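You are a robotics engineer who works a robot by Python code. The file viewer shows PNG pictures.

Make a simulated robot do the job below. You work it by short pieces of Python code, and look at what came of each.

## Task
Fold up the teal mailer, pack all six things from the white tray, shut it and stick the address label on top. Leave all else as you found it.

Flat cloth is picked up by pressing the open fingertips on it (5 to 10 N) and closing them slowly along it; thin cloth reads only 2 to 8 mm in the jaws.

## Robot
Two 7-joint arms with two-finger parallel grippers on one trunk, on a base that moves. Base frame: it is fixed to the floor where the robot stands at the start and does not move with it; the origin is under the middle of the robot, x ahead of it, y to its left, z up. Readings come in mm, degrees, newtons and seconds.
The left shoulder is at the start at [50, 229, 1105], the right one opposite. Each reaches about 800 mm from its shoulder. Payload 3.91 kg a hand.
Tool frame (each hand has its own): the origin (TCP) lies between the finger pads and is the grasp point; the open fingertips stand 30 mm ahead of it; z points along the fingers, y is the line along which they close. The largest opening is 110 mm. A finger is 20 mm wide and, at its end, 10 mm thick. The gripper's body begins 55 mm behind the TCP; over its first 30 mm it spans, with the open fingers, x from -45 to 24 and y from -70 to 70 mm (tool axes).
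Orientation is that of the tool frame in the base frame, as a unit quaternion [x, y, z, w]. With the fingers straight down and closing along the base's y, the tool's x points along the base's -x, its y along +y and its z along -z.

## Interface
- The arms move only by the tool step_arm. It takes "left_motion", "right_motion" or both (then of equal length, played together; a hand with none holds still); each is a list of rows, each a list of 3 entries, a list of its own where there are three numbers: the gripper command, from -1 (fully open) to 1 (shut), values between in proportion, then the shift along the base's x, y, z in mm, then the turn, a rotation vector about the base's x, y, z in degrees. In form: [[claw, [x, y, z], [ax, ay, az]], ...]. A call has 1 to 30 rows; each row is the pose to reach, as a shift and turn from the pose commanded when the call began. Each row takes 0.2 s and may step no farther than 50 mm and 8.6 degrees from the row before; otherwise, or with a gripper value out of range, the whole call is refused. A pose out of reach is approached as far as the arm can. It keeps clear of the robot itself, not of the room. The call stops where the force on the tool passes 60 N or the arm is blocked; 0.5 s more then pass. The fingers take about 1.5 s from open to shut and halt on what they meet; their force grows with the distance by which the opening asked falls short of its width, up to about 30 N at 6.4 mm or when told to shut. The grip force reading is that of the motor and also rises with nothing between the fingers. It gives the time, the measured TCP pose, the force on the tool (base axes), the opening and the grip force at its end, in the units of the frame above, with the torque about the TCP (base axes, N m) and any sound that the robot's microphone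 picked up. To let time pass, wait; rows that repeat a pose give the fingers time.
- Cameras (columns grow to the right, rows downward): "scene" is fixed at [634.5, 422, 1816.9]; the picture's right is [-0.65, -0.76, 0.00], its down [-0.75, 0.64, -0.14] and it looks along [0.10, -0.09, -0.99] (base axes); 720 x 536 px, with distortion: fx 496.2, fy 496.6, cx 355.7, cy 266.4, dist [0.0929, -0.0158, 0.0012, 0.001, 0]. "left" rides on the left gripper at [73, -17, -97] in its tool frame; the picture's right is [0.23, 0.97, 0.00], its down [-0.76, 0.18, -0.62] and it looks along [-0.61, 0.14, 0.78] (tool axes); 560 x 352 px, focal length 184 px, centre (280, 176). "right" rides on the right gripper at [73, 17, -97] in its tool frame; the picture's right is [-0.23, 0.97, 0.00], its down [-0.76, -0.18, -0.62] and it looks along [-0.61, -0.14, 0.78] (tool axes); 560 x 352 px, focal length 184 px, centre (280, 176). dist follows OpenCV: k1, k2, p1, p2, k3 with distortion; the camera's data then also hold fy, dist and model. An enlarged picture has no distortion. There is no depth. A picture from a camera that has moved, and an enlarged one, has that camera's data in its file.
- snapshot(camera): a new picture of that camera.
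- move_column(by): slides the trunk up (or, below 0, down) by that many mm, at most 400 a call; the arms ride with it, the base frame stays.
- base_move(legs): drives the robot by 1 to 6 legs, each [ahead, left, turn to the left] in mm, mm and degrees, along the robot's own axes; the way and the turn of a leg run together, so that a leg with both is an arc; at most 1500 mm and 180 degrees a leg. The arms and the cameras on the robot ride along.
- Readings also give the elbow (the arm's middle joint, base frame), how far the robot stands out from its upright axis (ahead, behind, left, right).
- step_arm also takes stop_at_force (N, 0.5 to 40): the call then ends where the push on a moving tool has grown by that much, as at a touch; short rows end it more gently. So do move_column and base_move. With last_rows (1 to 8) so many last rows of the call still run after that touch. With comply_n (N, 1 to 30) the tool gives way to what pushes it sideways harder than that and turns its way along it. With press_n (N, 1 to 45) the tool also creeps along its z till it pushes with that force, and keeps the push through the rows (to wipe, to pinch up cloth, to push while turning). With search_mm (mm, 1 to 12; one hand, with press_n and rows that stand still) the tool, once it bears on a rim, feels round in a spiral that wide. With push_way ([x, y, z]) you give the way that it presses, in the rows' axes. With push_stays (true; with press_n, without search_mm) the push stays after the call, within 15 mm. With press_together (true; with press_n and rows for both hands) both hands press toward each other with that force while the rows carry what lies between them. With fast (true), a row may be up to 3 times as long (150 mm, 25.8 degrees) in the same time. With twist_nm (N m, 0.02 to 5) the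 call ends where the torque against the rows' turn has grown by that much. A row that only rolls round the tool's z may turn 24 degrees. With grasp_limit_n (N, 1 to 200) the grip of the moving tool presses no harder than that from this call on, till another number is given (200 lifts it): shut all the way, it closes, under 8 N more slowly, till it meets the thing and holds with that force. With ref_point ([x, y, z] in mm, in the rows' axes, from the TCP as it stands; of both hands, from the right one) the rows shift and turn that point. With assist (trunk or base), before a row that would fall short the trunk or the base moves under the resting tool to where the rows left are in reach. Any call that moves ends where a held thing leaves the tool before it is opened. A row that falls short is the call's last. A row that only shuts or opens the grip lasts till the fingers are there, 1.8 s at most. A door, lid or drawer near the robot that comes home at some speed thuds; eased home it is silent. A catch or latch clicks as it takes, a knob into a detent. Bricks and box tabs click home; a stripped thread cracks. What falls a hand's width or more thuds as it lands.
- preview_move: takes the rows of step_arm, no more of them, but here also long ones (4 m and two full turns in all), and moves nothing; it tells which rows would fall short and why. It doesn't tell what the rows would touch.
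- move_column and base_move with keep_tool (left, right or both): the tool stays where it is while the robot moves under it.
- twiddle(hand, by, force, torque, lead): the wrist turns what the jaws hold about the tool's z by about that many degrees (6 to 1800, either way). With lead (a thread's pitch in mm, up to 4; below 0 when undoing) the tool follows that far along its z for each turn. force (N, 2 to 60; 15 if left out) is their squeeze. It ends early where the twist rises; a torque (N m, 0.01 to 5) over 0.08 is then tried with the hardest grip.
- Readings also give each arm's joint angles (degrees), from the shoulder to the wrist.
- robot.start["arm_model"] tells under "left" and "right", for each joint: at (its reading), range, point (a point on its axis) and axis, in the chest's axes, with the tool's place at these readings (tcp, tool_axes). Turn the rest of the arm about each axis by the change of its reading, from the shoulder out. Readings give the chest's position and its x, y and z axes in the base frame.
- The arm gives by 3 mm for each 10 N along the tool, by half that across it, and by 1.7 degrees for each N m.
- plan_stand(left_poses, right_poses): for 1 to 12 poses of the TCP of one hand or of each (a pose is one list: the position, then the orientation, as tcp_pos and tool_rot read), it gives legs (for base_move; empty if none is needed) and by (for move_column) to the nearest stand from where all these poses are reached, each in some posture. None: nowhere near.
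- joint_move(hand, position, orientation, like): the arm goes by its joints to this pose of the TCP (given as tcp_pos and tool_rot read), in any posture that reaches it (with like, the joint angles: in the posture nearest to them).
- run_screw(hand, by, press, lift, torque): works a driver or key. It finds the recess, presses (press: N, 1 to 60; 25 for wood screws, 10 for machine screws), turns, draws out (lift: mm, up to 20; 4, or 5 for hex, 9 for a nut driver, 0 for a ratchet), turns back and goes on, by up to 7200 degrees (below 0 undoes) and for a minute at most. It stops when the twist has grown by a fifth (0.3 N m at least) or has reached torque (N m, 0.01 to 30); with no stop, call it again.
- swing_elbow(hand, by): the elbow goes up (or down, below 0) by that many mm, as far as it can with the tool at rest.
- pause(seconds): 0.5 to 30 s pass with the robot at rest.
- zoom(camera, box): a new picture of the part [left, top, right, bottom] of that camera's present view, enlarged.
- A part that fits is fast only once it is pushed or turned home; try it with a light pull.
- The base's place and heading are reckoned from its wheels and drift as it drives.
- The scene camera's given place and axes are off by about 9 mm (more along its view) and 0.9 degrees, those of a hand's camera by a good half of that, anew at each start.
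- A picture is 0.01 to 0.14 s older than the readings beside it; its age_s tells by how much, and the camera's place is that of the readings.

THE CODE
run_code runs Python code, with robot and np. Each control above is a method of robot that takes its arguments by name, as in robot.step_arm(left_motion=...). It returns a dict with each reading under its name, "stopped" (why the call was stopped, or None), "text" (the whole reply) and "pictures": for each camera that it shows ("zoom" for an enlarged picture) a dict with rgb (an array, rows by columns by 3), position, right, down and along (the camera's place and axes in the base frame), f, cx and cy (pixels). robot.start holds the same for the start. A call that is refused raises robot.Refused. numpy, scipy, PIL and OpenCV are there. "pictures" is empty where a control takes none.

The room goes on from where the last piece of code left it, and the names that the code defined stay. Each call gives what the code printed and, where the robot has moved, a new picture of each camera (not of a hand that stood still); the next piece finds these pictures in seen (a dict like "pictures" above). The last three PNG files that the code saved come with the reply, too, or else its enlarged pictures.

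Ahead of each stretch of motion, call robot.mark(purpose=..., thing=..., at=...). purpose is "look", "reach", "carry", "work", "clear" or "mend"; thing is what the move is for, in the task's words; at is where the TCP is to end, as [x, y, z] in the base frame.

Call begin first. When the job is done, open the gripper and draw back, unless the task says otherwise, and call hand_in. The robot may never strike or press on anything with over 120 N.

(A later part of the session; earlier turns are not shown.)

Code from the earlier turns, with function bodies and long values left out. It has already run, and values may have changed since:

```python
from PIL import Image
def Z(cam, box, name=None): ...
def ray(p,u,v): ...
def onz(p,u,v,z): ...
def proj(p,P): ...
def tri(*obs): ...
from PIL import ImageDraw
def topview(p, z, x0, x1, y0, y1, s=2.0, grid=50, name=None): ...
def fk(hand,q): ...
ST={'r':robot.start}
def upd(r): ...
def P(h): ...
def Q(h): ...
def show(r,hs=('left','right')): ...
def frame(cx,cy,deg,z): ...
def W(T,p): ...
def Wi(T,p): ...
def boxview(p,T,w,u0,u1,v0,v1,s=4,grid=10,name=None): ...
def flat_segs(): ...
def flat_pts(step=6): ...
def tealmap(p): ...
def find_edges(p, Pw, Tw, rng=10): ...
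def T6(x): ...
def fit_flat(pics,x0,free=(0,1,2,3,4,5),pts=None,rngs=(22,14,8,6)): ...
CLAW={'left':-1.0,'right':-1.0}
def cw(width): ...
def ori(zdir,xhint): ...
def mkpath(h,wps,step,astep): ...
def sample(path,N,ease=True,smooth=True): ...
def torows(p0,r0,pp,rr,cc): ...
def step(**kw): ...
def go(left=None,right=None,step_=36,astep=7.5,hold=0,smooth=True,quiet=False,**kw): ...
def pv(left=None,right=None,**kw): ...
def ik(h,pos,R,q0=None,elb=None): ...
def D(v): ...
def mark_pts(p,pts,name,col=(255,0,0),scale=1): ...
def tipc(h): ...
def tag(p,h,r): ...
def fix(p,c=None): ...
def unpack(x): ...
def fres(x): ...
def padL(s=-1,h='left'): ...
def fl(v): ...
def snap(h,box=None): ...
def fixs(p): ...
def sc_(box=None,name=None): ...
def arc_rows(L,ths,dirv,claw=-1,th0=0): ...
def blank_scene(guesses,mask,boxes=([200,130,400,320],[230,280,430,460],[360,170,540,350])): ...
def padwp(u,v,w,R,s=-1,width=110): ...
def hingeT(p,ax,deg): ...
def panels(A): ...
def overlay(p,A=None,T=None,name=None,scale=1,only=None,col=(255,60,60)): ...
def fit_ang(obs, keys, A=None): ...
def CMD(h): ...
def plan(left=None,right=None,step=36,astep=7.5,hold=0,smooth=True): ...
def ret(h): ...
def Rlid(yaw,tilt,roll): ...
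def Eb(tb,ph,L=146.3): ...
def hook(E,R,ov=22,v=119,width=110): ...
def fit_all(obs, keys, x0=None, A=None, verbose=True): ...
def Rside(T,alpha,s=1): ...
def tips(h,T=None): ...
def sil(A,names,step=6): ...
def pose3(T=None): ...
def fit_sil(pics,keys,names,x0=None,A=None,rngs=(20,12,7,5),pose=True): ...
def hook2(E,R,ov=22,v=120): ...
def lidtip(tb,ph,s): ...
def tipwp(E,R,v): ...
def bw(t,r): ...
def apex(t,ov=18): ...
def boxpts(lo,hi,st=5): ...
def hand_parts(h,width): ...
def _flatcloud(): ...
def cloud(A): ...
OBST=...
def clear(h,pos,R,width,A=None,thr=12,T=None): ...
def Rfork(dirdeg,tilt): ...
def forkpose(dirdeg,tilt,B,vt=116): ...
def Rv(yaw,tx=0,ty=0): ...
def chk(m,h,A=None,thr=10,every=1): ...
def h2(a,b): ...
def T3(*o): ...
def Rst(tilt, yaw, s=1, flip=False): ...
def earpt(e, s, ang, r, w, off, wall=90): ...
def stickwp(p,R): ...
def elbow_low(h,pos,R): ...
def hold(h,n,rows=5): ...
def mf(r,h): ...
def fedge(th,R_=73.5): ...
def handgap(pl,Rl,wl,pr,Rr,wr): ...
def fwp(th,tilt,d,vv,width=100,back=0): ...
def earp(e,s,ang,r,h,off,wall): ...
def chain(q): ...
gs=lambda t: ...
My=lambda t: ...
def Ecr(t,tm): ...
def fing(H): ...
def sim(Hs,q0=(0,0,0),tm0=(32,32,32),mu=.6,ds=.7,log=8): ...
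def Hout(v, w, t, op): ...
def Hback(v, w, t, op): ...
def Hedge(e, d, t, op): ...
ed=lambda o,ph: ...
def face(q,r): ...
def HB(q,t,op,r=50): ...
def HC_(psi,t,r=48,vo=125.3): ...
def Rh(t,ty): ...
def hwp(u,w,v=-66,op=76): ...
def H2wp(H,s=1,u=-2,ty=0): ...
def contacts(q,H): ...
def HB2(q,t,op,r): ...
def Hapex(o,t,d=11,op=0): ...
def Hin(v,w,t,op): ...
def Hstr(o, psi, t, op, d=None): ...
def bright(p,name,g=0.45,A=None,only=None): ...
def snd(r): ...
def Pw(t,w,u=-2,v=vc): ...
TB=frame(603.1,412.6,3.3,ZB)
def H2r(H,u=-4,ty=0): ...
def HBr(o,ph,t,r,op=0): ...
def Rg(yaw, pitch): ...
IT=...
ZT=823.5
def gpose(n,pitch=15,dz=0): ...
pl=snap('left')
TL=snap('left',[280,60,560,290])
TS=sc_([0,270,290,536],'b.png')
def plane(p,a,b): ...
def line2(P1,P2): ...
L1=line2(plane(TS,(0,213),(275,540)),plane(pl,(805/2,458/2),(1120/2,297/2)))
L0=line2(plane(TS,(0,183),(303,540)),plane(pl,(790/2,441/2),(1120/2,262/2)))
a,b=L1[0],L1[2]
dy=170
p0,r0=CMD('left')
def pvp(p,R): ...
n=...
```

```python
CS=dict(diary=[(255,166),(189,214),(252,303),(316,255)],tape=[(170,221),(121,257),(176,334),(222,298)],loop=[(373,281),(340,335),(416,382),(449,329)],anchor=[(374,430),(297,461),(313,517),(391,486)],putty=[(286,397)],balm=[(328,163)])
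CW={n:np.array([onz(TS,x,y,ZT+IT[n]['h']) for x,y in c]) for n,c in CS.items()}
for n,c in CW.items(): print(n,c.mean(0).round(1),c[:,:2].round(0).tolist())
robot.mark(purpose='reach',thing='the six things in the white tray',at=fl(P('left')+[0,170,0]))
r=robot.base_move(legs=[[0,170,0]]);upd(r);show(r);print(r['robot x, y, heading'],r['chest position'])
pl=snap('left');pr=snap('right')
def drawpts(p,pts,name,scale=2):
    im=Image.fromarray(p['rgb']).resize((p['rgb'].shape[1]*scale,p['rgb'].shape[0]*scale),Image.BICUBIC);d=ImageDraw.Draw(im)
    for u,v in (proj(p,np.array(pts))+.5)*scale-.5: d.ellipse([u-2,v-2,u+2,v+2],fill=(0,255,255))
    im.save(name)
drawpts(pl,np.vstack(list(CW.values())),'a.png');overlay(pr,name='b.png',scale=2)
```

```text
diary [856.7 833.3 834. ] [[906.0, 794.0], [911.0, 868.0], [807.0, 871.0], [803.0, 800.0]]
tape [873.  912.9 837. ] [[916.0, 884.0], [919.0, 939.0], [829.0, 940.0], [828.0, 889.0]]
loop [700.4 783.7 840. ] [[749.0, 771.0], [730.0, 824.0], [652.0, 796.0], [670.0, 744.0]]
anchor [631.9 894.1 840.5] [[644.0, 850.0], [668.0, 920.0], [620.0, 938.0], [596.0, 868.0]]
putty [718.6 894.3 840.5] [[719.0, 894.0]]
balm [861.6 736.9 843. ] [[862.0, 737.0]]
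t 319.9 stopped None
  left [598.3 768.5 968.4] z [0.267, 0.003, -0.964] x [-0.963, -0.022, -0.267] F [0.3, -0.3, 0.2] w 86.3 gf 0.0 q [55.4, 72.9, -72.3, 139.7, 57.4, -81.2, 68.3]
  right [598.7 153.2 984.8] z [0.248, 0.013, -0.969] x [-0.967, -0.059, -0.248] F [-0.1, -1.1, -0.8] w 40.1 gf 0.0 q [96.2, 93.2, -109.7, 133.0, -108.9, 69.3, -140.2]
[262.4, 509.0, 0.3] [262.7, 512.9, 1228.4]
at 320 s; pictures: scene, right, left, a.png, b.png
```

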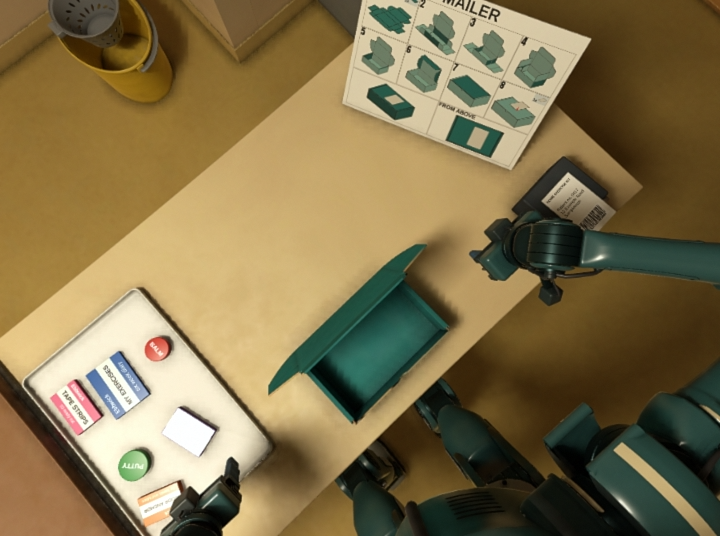

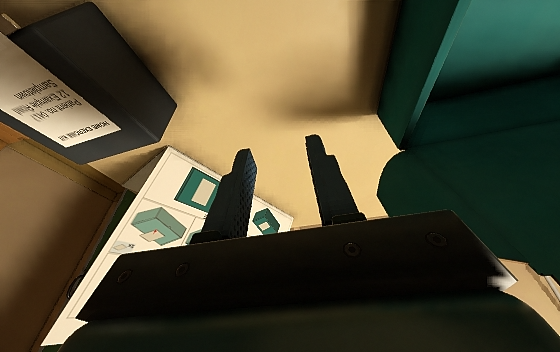

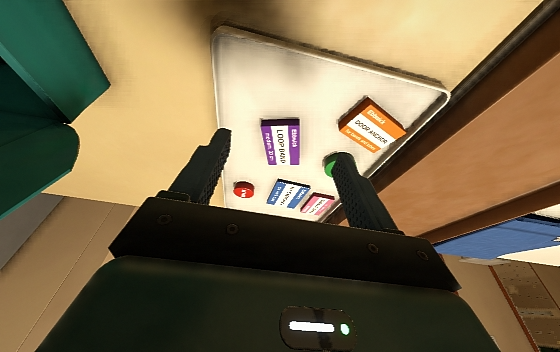

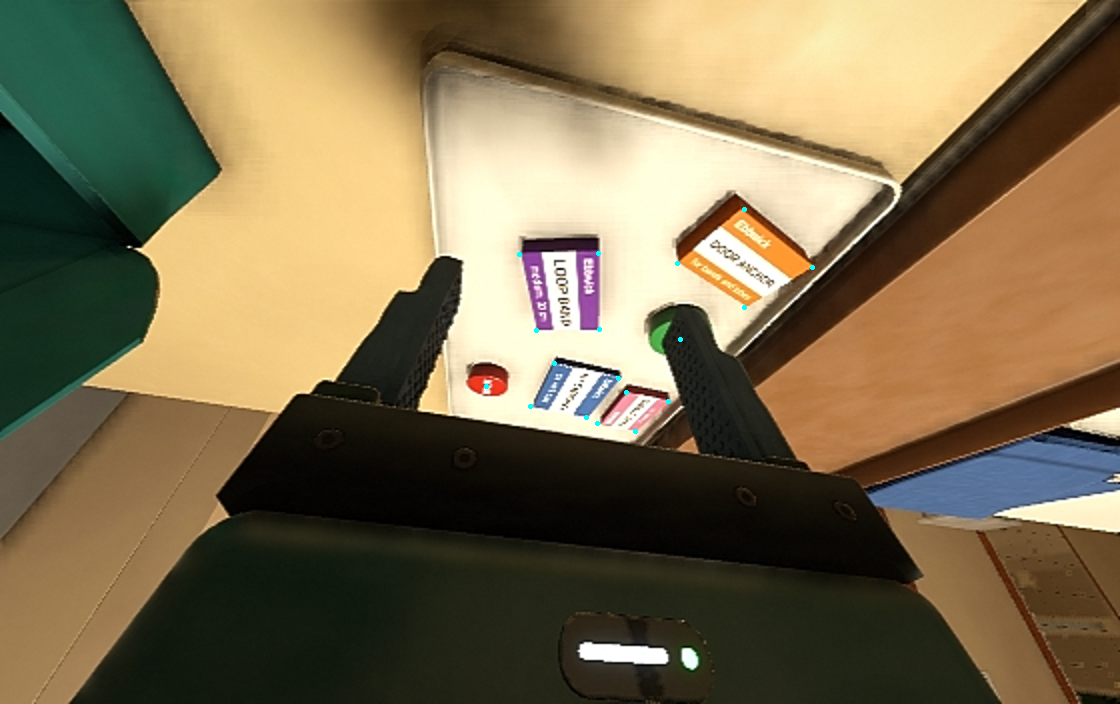

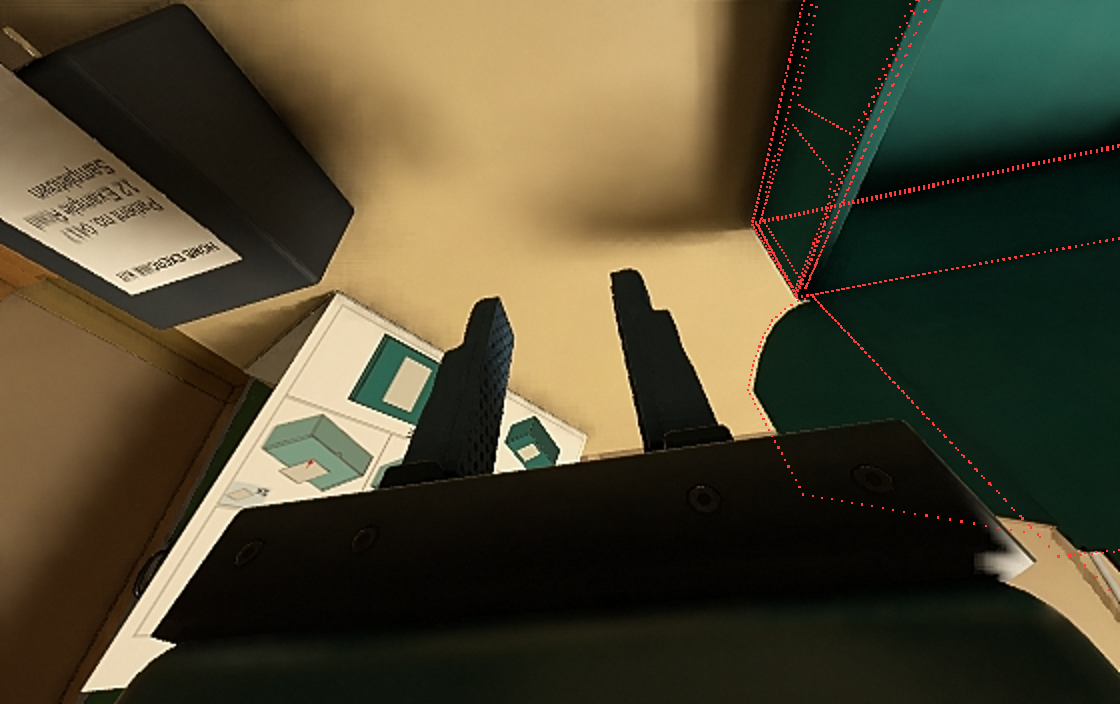

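```python
OBST['chest']=([200,335,900],[401,695,1300])
for n,c in CW.items(): IT[n]['c']=tuple(c.mean(0)[:2])
IT['diary']['yaw']=177.6
p,R=gpose('diary');ap=p+[0,0,26]
wl=[(p+[-110,-25,85],R,cw(81)),(ap+[-12,0,22],R,cw(81)),(ap,R,cw(81))]
robot.mark(purpose='reach',thing='diary',at=fl(p))
r=go(left=wl,step_=34);print(r['left_elbow'])
z=snap('left',[170,60,410,210]);drawpts(z,np.vstack([CW['diary'],CW['tape']]),'a.png',2)
```

```text
t 322.5 stopped None
  left [848.9 833.  882.9] z [0.262, -0.009, -0.965] x [-0.964, 0.039, -0.262] F [-0.4, 0.3, -0.2] w 80.4 gf 0.0 q [61.1, 43.7, -71.6, 70.6, 65.0, -67.2, 24.3]
[523.8, 941.8, 1118.0]
at 323 s; pictures: scene, left, a.png
```

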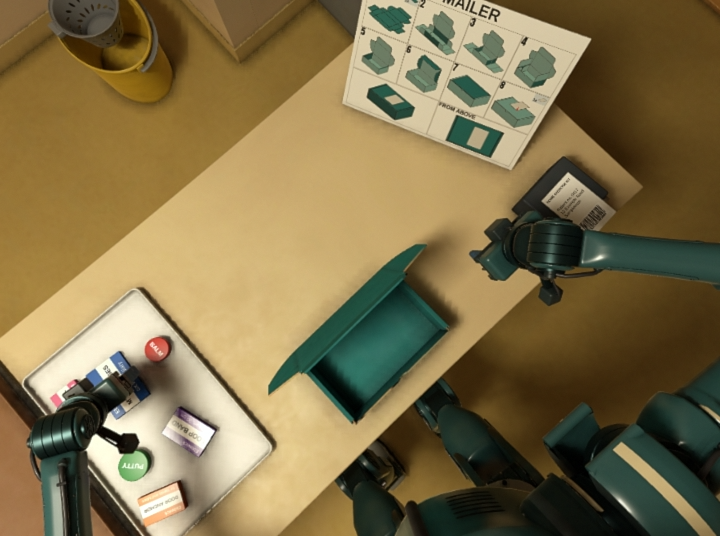

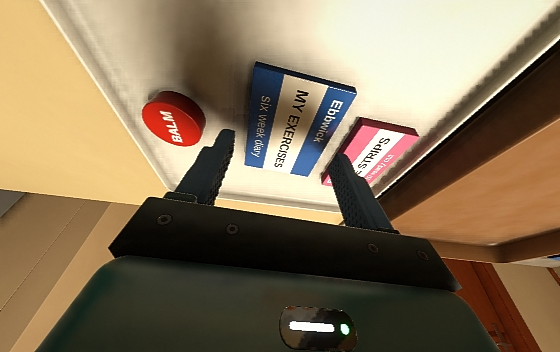

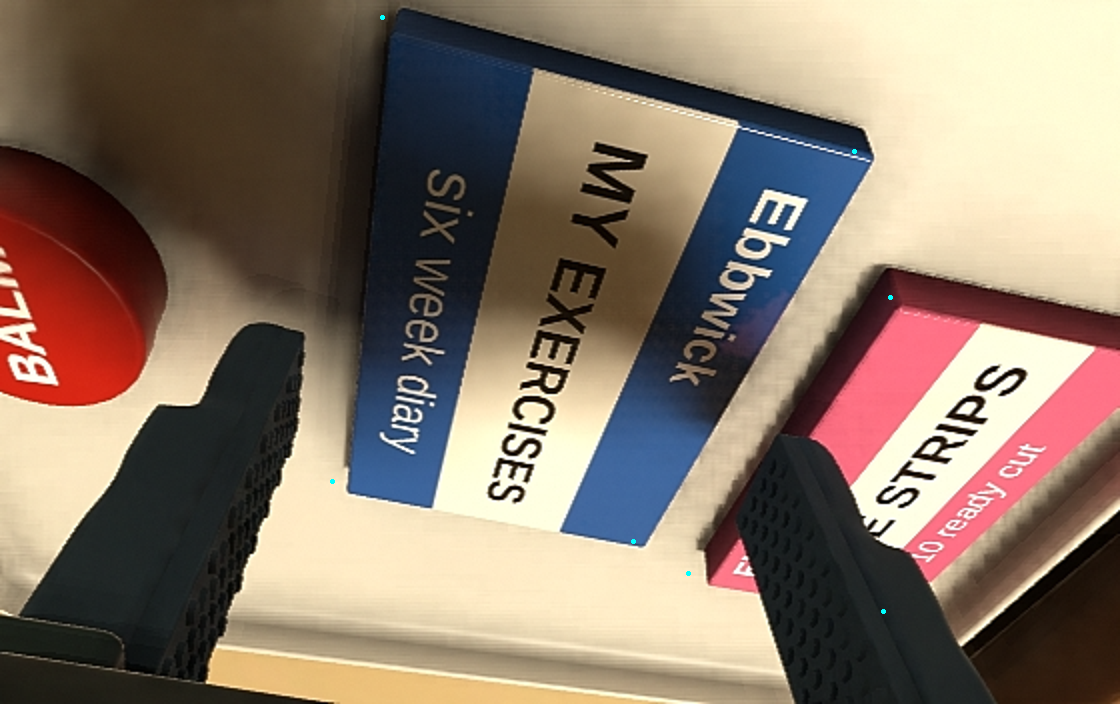

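```python
h2_=lambda x,y:((x+.5)/2-.5,(y+.5)/2-.5)
cs=np.array([onz(z,*h2_(x,y),834) for x,y in((348,492),(643,547),(873,160),(392,33))]);print(cs.round(1),cs.mean(0).round(1))
print('bottom',[onz(z,*h2_(x,y),ZT).round(1) for x,y in((863,130),(400,9),(886,268))],'tape top',[onz(z,*h2_(x,y),837).round(1) for x,y in((901,309),(708,584))])
print([tri((z,*h2_(*a)),(TS,*b)) for a,b in zip(((348,492),(643,547),(873,160),(392,33)),CS['diary'])])
```

```text
[[909.4 797.8 834. ]
 [911.9 871.1 834. ]
 [807.5 874.6 834. ]
 [804.8 801.1 834. ]] [858.4 836.2 834. ]
bottom [array([808.3, 875.4, 823.5]), array([806. , 800.8, 823.5]), array([831. , 892.2, 823.5])] tape top [array([829.7, 891.5, 837. ]), array([918.9, 890.4, 837. ])]
[(array([907.34, 796.2 , 834.02]), [2.1269477087415245, 2.1269477087414685]), (array([910.54, 869.42, 834.51]), [1.3303119094818283, 1.3303119094819953]), (array([806.61, 872.35, 835.42]), [1.499195587096399, 1.499195587096556]), (array([804.18, 800.54, 833.19]), [1.0313212772291127, 1.0313212772290796])]
at 323 s; pictures: none, as the robot has not moved
```

```python
IT['diary'].update(c=(858,835),yaw=178);p,R=gpose('diary')
robot.mark(purpose='reach',thing='diary',at=fl(p))
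r=go(left=[(p+[0,0,12],R,CLAW['left']),(p,R,CLAW['left'])],step_=10,stop_at_force=8,quiet=True);print(r['stopped'],P('left')-p,r['left_force'])
def grip(h='left',n=15):
    r=step(**{h+'_motion':[[1,[0,0,0],[0,0,0]]]},grasp_limit_n=n);print('grip',r[h+'_grip_width'],r[h+'_gripper_force'],r[h+'_force'],r['time']);return r
r=grip()
RB=Rg(183.3,15)
def bp(u,v,w,R=None): R=RB if R is None else R;return (W(TB,[u,v,w])-R.apply([0,0,30]),R,1)
wl=[(p+[-8,0,35],R,1),(np.array([720,760,945]),Rg(181,15),1),bp(-2,215,102),bp(0,110,100),bp(6,52,90)]
m=plan(left=wl,step=34);chk(m,'left',thr=15);pv(left=wl,step=34)
```

```text
None [-0.74 -0.57  0.52] [-0.7, 0.7, 0.0]
grip 73.1 14.0 [-0.6, 0.3, 0.2] 325.0
  row 0 f+-tray:0 f--tray:0
19 rows: every row is in reach
at 325 s; pictures: scene, left
```

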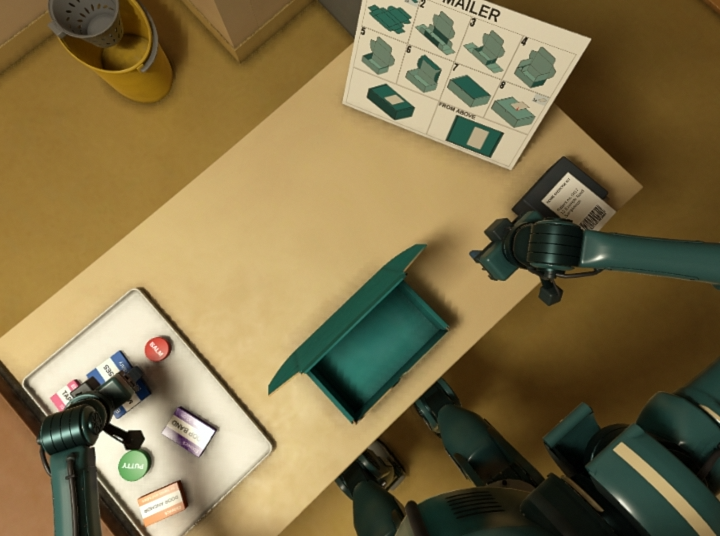

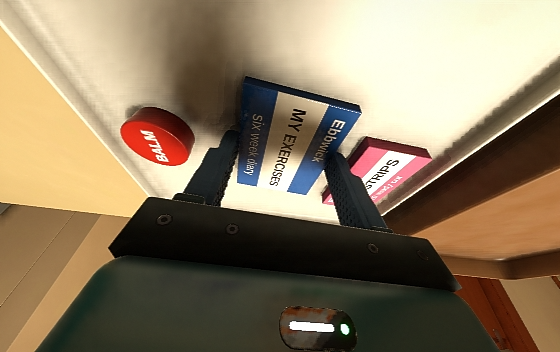

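```python
robot.mark(purpose='carry',thing='diary',at=fl(bp(14,50,5)[0]))
r=go(left=wl,step_=34);print(r['left_elbow'])
pl=snap('left');overlay(pl,name='a.png',scale=2)
```

```text
t 329.2 stopped None
  left [597.4 465.8 941.5] z [0.256, 0.015, -0.967] x [-0.965, -0.056, -0.256] F [1.1, 0.3, -1.3] w 73.1 gf 13.3 q [63.9, 6.6, -87.5, 110.5, 50.6, -101.7, 102.2]
[590.3, 758.3, 1090.6]
at 329 s; pictures: scene, left, a.png
```

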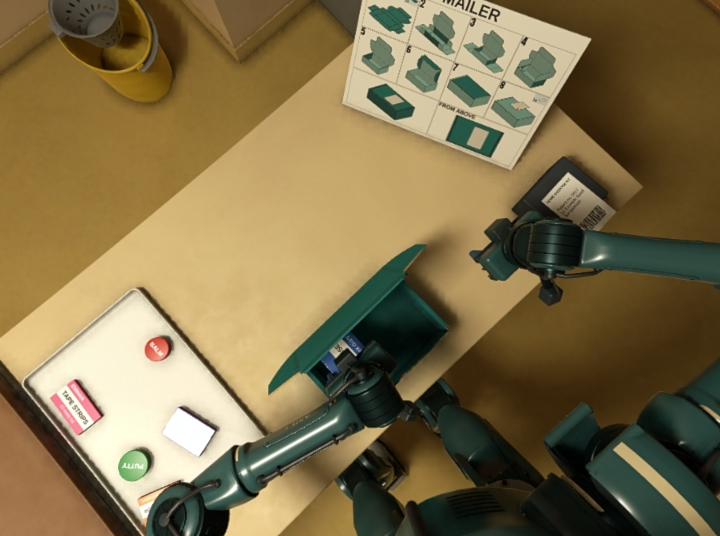

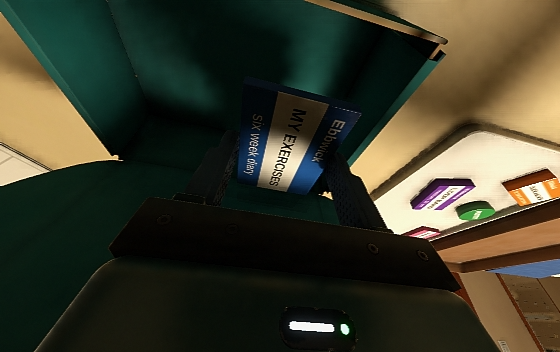

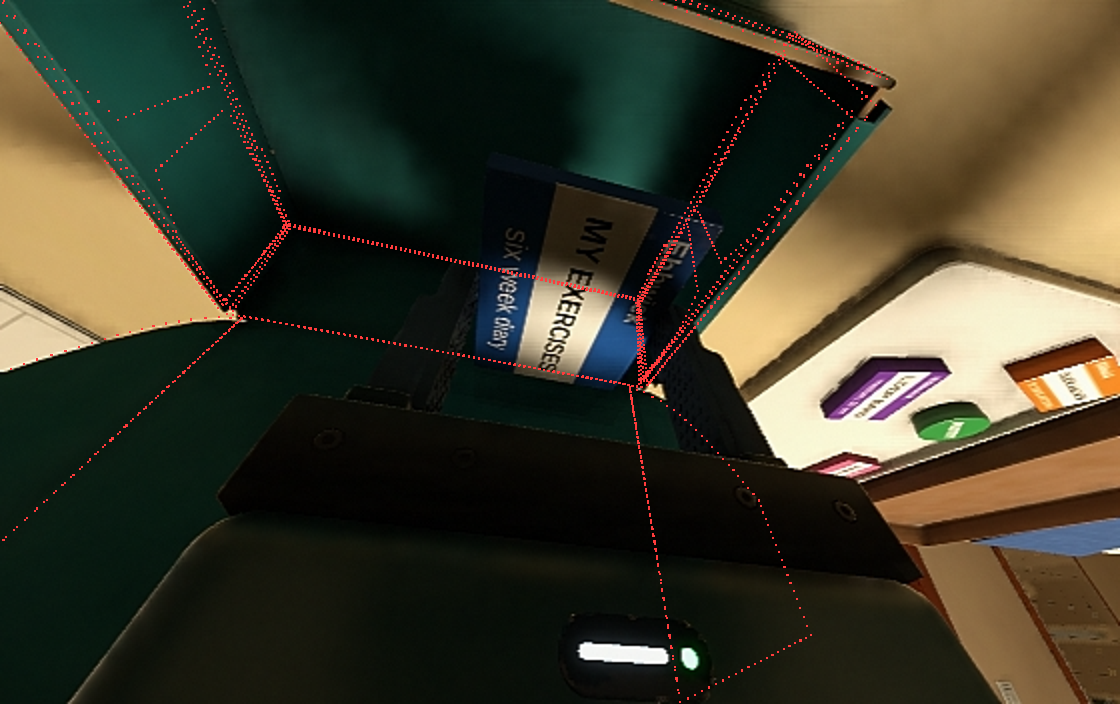

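```python
TB[1,3]+=2.5
def put(u,v,w,name,R=None,step_=22):
    robot.mark(purpose='carry',thing=name,at=fl(bp(u,v,w,R)[0]))
    r=go(left=[bp(u-2,v,w+30,R),bp(u,v,w,R)],step_=step_,quiet=True);print('put',r['stopped'],r['left_force'],Wi(TB,P('left')+Q('left').apply([0,0,30])).round(1));return r
def nextto(n,op0,op1,pitch=15,dz=26,via=None):
    p,R=gpose(n,pitch);ap=p+[0,0,dz];t=Wi(TB,P('left')+Q('left').apply([0,0,30]));R0=Q('left')
    robot.mark(purpose='clear',thing='packed thing',at=fl(P('left')+[0,0,90]))
    r=step(left_motion=[[cw(op0),[0,0,0],[0,0,0]]])
    f=lambda w_,op:(w_[0],w_[1],cw(op))
    wl=[f(bp(t[0]-3,t[1],t[2]+35,R0),op0),f(bp(min(t[0]-6,-2),max(t[1]+12,t[1]),92,R0),op0),f(bp(-2,150,98),op1),f(bp(10,235,96),op1)]+(via or [])+[(ap+R.apply([0,0,-32]),R,cw(op1)),(ap,R,cw(op1))]
    m=plan(left=wl,step=36);chk(m,'left',thr=6);tx=robot.preview_move(**m)['text'];print(len(m['left_motion']),tx)
    if 'every row' not in tx: return None
    robot.mark(purpose='reach',thing=n,at=fl(p))
    r=step(**m);show(r,['left']);print(r['left_elbow']);return r
put(15,50,5,'diary')
IT['tape'].update(c=(874.5,915.3),yaw=179.3)
r=nextto('tape',83,61,via=[(np.array([745,790,935]),Rg(180,15),cw(61))])
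z=snap('left',[170,60,410,210]);drawpts(z,CW['tape'],'a.png',2)
ps=sc_([280,260,460,430],'b.png')
```

```text
put None [0.0, 0.2, 1.6] [14.9 49.6  5.3]
  row 19 f+-cart:4
  row 20 f+-cart:4
21 every row is in reach
t 336.1 stopped None
  left [867.3 915.9 881.4] z [0.258, -0.003, -0.966] x [-0.966, 0.008, -0.258] F [0.7, 0.1, 0.2] w 60.8 gf 0.1 q [67.2, 44.5, -79.5, 54.6, 77.3, -61.4, 10.2]
[529.3, 945.1, 1140.1]
Traceback (most recent call last):
  File "code185", line 20, in <module>
    ps=sc_([280,260,460,430],'b.png')
  File "code24", line 15, in sc_
    return fixs(p)
  File "code24", line 10, in fixs
    q=dict(p);q['position']=W(TS,p['position'])
                            ~^^^^^^^^^^^^^^^^^^
  File "code12", line 5, in W
    p=np.array(p,float); return p@T[:3,:3].T+T[:3,3]
                                  ~^^^^^^^
KeyError: (slice(None, 3, None), slice(None, 3, None))
at 336 s; pictures: scene, left, a.png, b.png
```

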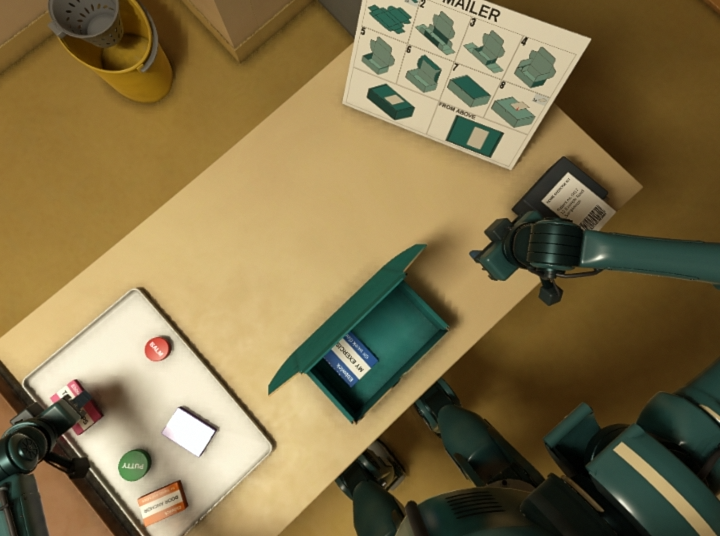

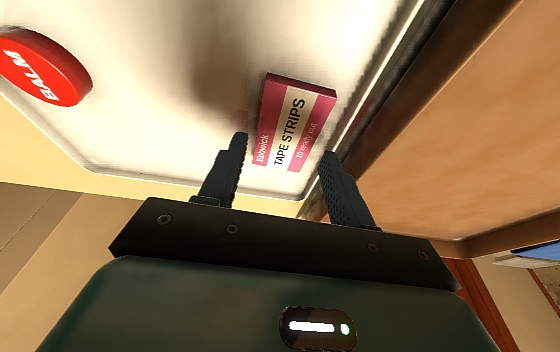

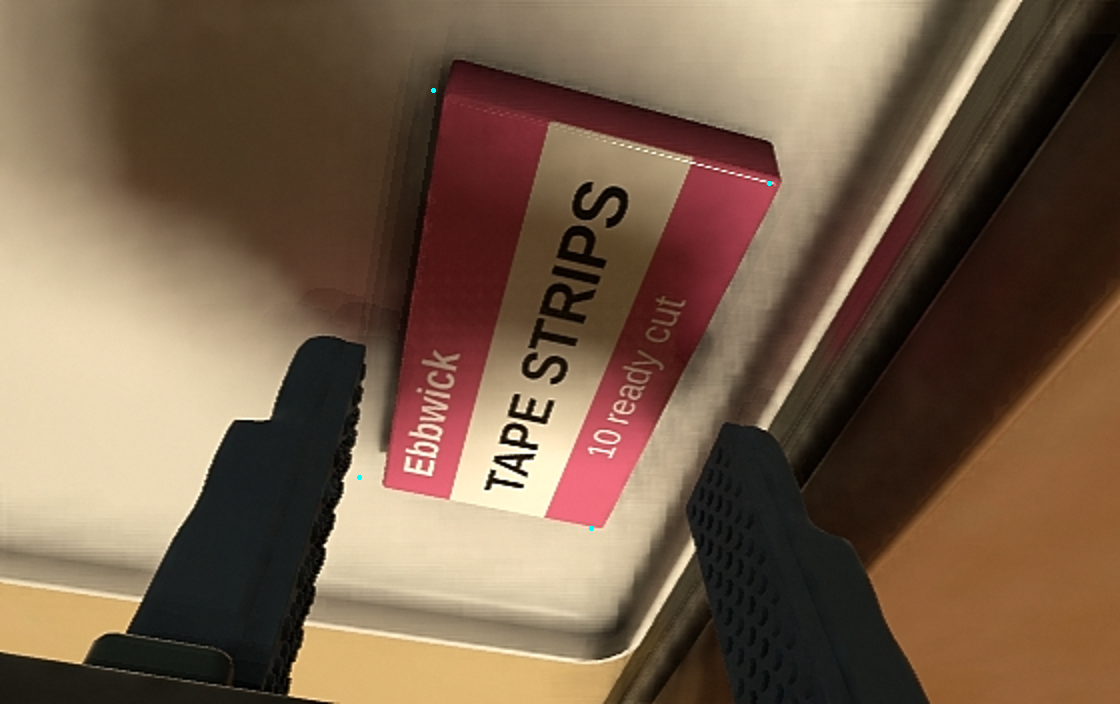

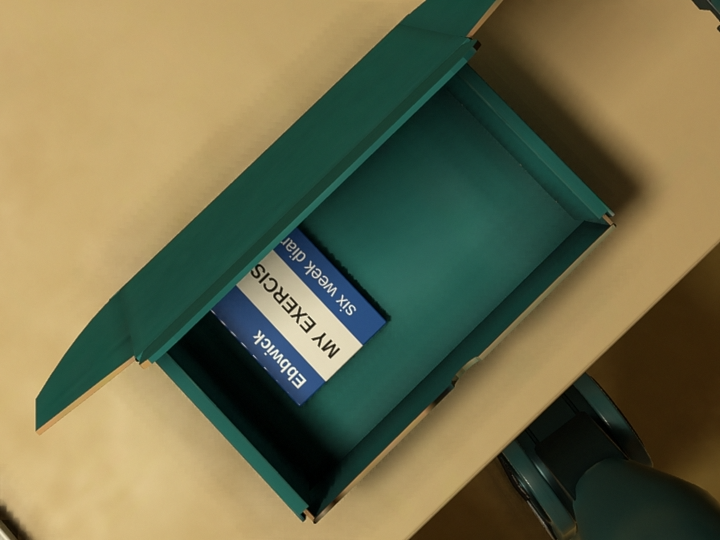

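```python
TRAYS=TS;raw=Z('scene',[0,270,290,536])
Mr=np.stack([raw[k] for k in('right','down','along')],1);Mc=np.stack([TRAYS[k] for k in('right','down','along')],1)
Rm=Mc@np.linalg.inv(Mr);TS=np.eye(4);TS[:3,:3]=Rm;TS[:3,3]=np.array(TRAYS['position'])-Rm@np.array(raw['position']);print(TS.round(4))
cs=np.array([onz(z,*h2_(x,y),837) for x,y in((384,486),(603,527),(780,183),(444,99))]);print(cs.round(1),cs.mean(0).round(1))
print('rim inner',[onz(z,*h2_(x,y),841).round(1) for x,y in((1000,0),(770,400),(640,620))],'rim outer',[onz(z,*h2_(x,y),841).round(1) for x,y in((1020,5),(775,425))],'floor edge',[onz(z,*h2_(x,y),ZT).round(1) for x,y in((935,0),(735,360),(615,600))])
print('cart edge',[onz(z,*h2_(x,y),855).round(1) for x,y in((1120,270),(875,555))],[onz(z,*h2_(x,y),835).round(1) for x,y in((1120,60),(810,480))])
```

```text
[[ 1.   -0.   -0.    3.81]
 [ 0.    1.    0.    1.52]
 [ 0.   -0.    1.    7.59]
 [ 0.    0.    0.    1.  ]]
[[917.4 889.8 837. ]
 [917.4 941.  837. ]
 [828.8 941.6 837. ]
 [828.8 890.2 837. ]] [873.1 915.6 837. ]
rim inner [array([798.3, 954.9, 841. ]), array([866.8, 957.7, 841. ]), array([947.4, 960.2, 841. ])] rim outer [array([798.2, 957.6, 841. ]), array([872.5, 961.5, 841. ])] floor edge [array([805.1, 955.1, 823.5]), array([873.3, 955.4, 823.5]), array([965.9, 959.4, 823.5])]
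cart edge [array([819.9, 984.9, 855. ]), array([888.2, 988.9, 855. ])] [array([802.6, 977.8, 835. ]), array([891.1, 979.4, 835. ])]
at 336 s; pictures: 624_zoom.png
```

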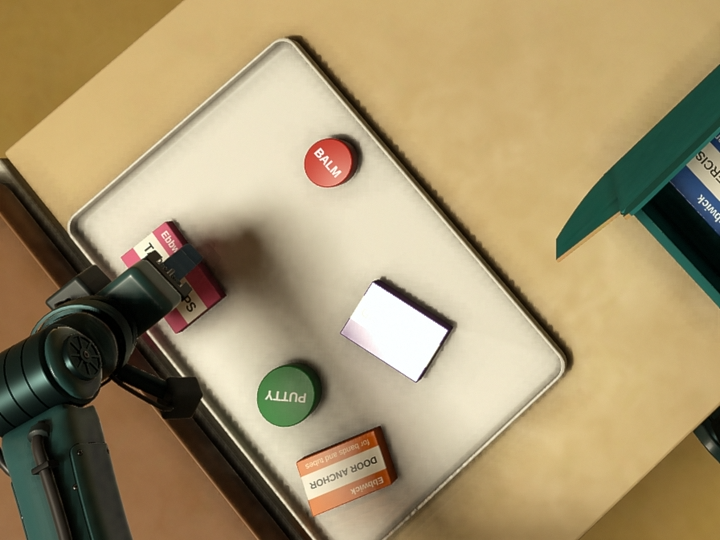

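```python
OBST['cart']=([400,975,700],[1100,1300,862])
IT['tape'].update(c=(873,911.8),yaw=179.6);p,R=gpose('tape',15,1.5)
robot.mark(purpose='reach',thing='tape strips',at=fl(p))
err=P('left')-(gpose('tape')[0]*0+np.array([867.3,915.9,881.4]))
r=go(left=[(p+[0,0,17],R,CLAW['left']),(p,R,CLAW['left'])],step_=8,stop_at_force=6,quiet=True);print(r['stopped'],P('left')-p,r['left_force'])
assert r['stopped'] is None
r=grip()
assert 47<r['left_grip_width']<55
wl=[(p+[-6,-3,35],R,1),(np.array([735,800,945]),Rg(181,15),1),bp(-2,215,102),bp(0,110,100),bp(10,53,84),bp(13,50,45),bp(15,50,17.5)]
m=plan(left=wl,step=34);chk(m,'left',thr=8);tx=robot.preview_move(**m)['text'];print(len(m['left_motion']),tx);assert 'every row' in tx
robot.mark(purpose='carry',thing='tape strips',at=fl(wl[-1][0]))
r=step(**m);show(r,['left']);print(Wi(TB,P('left')+Q('left').apply([0,0,30])))
```

```text
stopped in row 6 (left hand): the force on the tool changed by as much as was asked; the commanded pose now lies on the row's line, as far along as the tool got [ 0.26 -0.75  8.62] [0.7, -0.5, 0.7]
Traceback (most recent call last):
  File "code187", line 7, in <module>
    assert r['stopped'] is None
           ^^^^^^^^^^^^^^^^^^^^
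AssertionError
at 338 s; pictures: scene, left
```

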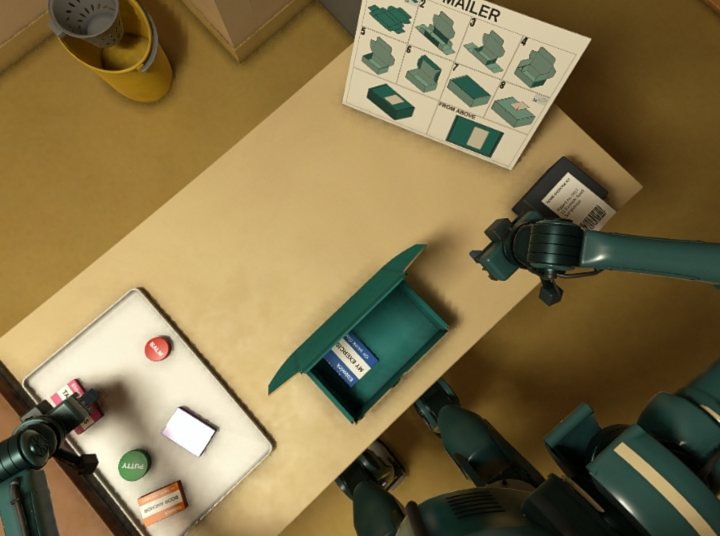

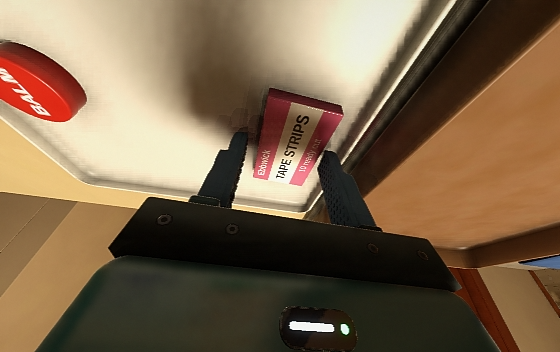

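```python
z=snap('left',[280,90,380,190]);bright(z,'a.png',.7)
z2=snap('left',[170,60,410,210]);Image.fromarray(z2['rgb']).resize((1120,704)).save('b.png')
print(P('left')+Q('left').apply([0,30.4,30]),P('left')+Q('left').apply([10,30.4,30]))
```

```text
[873.41 941.48 838.14] [863.75 941.54 835.56]
at 338 s; pictures: a.png, b.png
```

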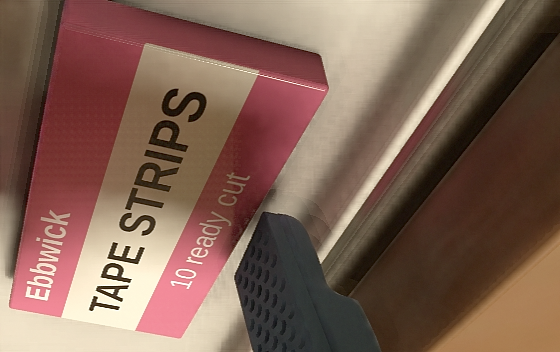

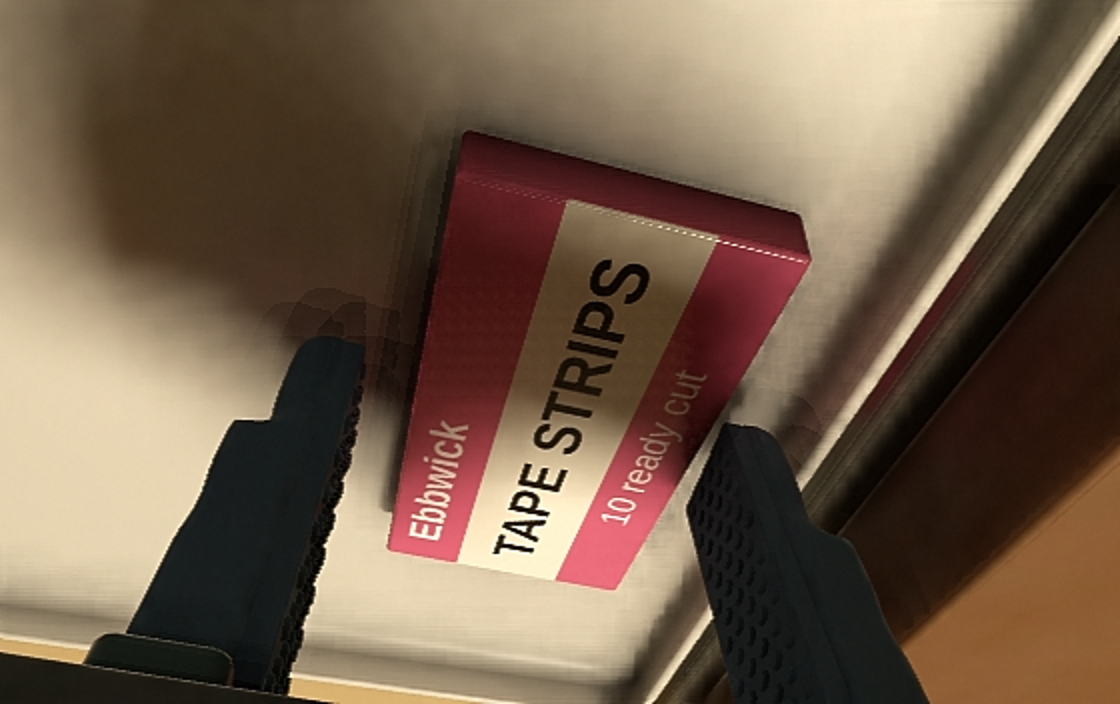

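```python
tipw=[P('left')+Q('left').apply([x,y,zz]) for x,y,zz in((10,30.4,30),(-10,30.4,30),(10,40.4,30),(10,45.4,8),(10,-30.4,30))]
print([np.round(proj(z,t)[0],0) for t in tipw])
print('tape edge',[onz(z,x,y,837).round(1) for x,y in((328,89),(181,338))])
sT=sc_([10,370,130,500],'a.png')
print('rim left-cam planes');
Pin=plane(z,(475,0),(318,250));Pout=plane(z,(500,0),(322,262))
for zz in (838,841,845,850): print(zz,onz(z,490,0,zz).round(1),onz(z,320,255,zz).round(1))
```

```text
[array([253., 213.]), array([224., 280.]), array([293., 221.]), array([339., 282.]), array([ -8., 157.])]
tape edge [array([828.3, 941.4, 837. ]), array([916.7, 941. , 837. ])]
rim left-cam planes
838 [805.8 957.8 838. ] [870.5 961.3 838. ]
841 [804.6 955.9 841. ] [867.5 959.4 841. ]
845 [803.  953.4 845. ] [863.5 956.7 845. ]
850 [801.1 950.3 850. ] [858.5 953.4 850. ]
at 338 s; pictures: a.png
```

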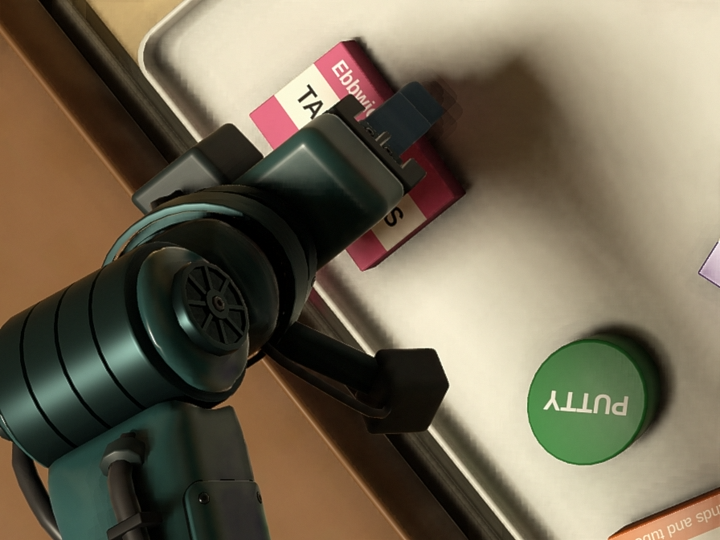

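```python
zl=snap('left',[330,0,480,170]);Image.fromarray(zl['rgb']).resize((1120,704)).save('a.png')
s2=sc_([15,370,75,430],'b.png');s3=sc_([75,445,135,505],'c.png')
```

```text
at 338 s; pictures: a.png, b.png, c.png
```

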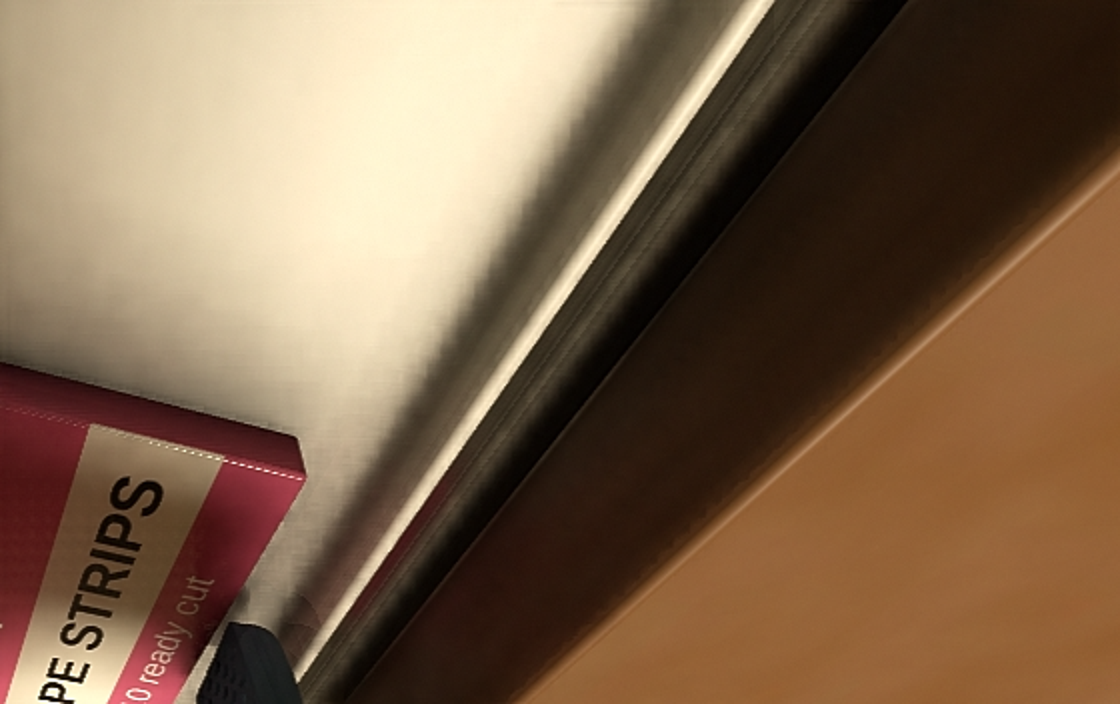

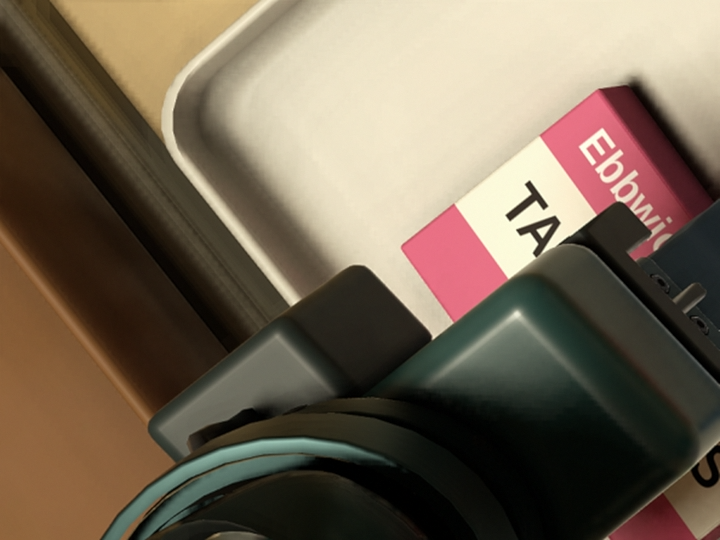

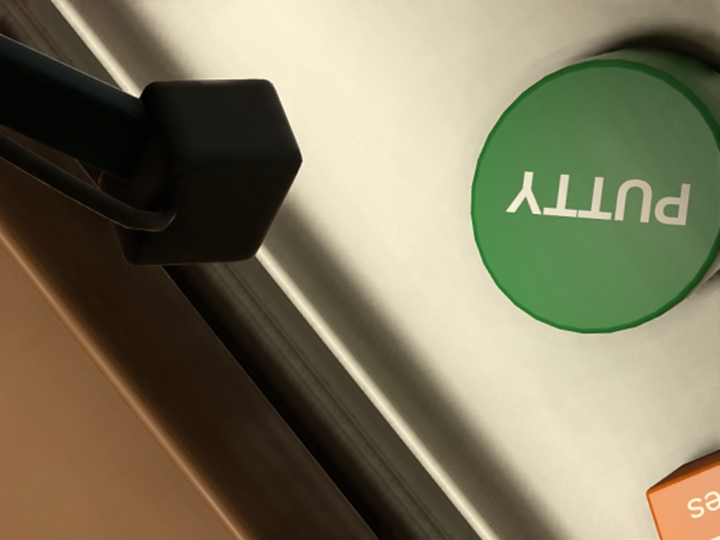

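```python
Pn=plane(zl,h2_(773,0),h2_(299,680));Pb=plane(zl,h2_(1120,165),h2_(522,700));Pbl=plane(zl,h2_(905,0),h2_(350,700))
Image.fromarray(TL['rgb'][80:270,290:560]).resize((1080,760),Image.BICUBIC).save('a.png')
```

```text
at 338 s; pictures: a.png
```

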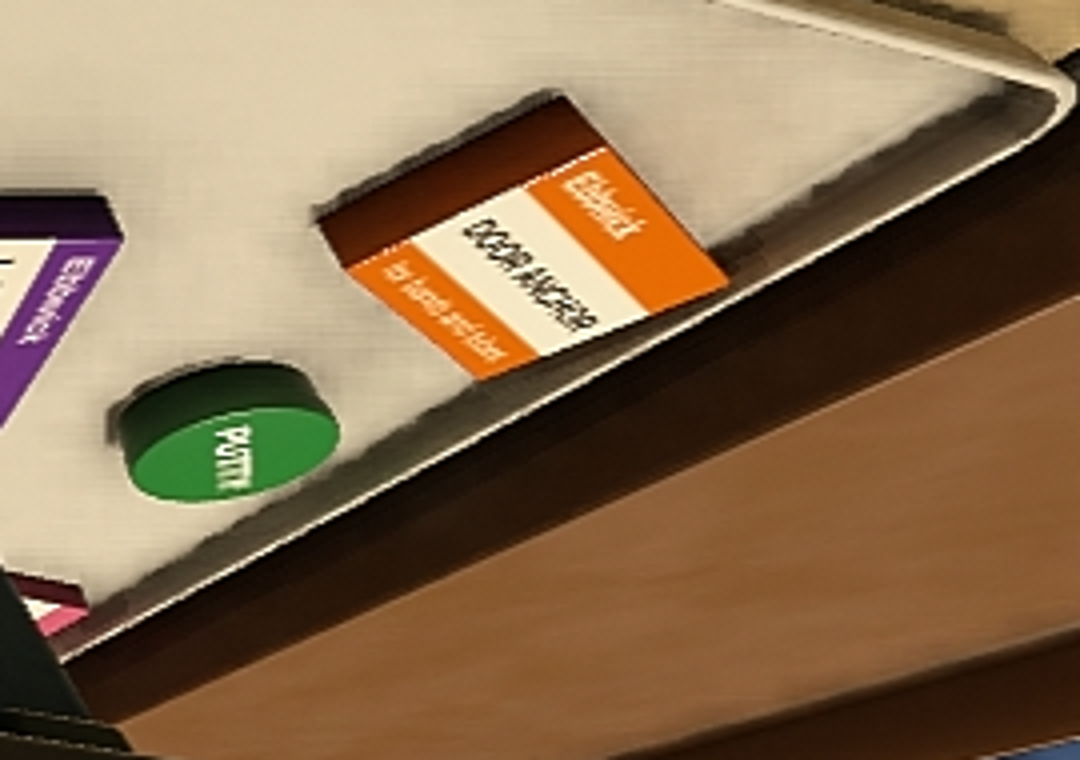

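```python
q_=lambda x,y:(290+(x+.5)/4-.5,80+(y+.5)/4-.5)
def line3(P1,P2): return [np.linalg.solve(np.array([P1[0],P2[0],[1,0,0]]),[P1[1],P2[1],x]).round(1) for x in (750,870)]
print('tray rim',line3(Pn,plane(TL,q_(1020,152),q_(62,663))))
print('brown top',line3(Pb,plane(TL,q_(1080,296),q_(115,724))))
print('brown top, scene+old',line3(plane(s3,(0,240),(240,540)),plane(TL,q_(1080,296),q_(115,724))))
print('body corner',[(P('left')+Q('left').apply(c_)).round(1) for c_ in([24,70,-55],[-45,70,-55],[14,49,-43])])
```

```text
tray rim [array([750. , 957.6, 837.8]), array([870. , 962.9, 837.6])]
brown top [array([750. , 983.9, 857.7]), array([870. , 987.7, 858.1])]
brown top, scene+old [array([750. , 980.9, 859.2]), array([870. , 985.7, 859. ])]
body corner [array([828.6, 981.3, 914.1]), array([895.2, 980.9, 931.9]), array([841.2, 960.2, 905.1])]
at 338 s; pictures: none, as the robot has not moved
```

```python
w_=ST['r']['left_grip_width']/2
z3=snap('left',[215,115,355,200])
drawpts(z3,[P('left')+Q('left').apply([x,s*(w_+d),zz]) for s in(1,-1) for x,d,zz in((10,0,30),(-10,0,30),(10,10,30),(10,15,8),(10,0,0),(10,0,-30))],'a.png',2)
```

```text
at 338 s; pictures: a.png
```

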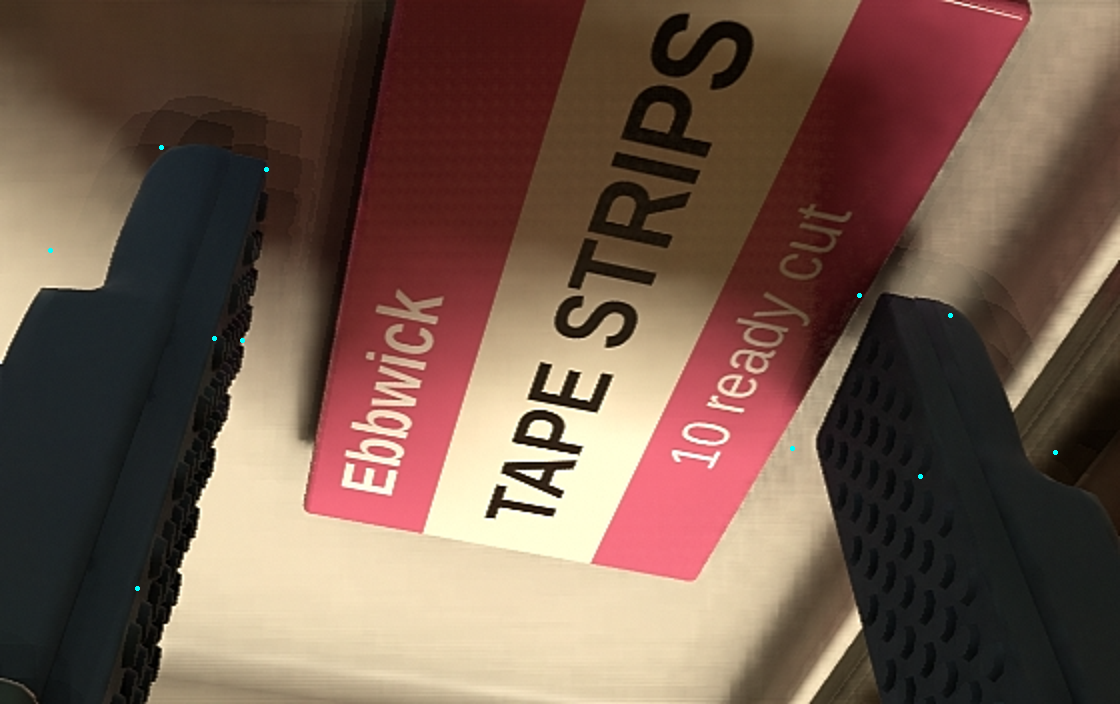

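```python
c=CLAW['left']
r=step(left_motion=[[c,[0,1.8,0],[0,0,0]],[c,[0,2,-3],[0,0,0]],[c,[0,2,-6],[0,0,0]],[c,[0,2,-8.3],[0,0,0]]],stop_at_force=6);print(r['stopped'],P('left')-p,r['left_force'])
assert r['stopped'] is None
r=grip()
assert 47<r['left_grip_width']<55
wl=[(p+[-6,-3,35],R,1),(np.array([735,800,945]),Rg(181,15),1),bp(-2,215,102),bp(0,110,100),bp(10,53,84),bp(13,50,45),bp(15,50,17.5)]
m=plan(left=wl,step=34);chk(m,'left',thr=8);tx=robot.preview_move(**m)['text'];print(len(m['left_motion']),tx);assert 'every row' in tx
robot.mark(purpose='carry',thing='tape strips',at=fl(wl[-1][0]))
r=step(**m);show(r,['left']);print(Wi(TB,P('left')+Q('left').apply([0,0,30])))
```

```text
None [-0.04  0.75  0.52] [0.5, 0.0, -0.1]
grip 50.8 14.3 [0.3, 0.2, -0.1] 340.2
  row 0 f+-tray:1 f--tray:1
22 every row is in reach
t 345.0 stopped None
  left [608.3 465.6 869.8] z [0.26, 0.012, -0.966] x [-0.964, -0.049, -0.26] F [-0.3, -0.8, 0.0] w 50.7 gf 14.7 q [58.7, 7.5, -94.1, 102.9, 43.0, -91.8, 99.2]
[15.89 50.04 18.53]
at 345 s; pictures: scene, left
```

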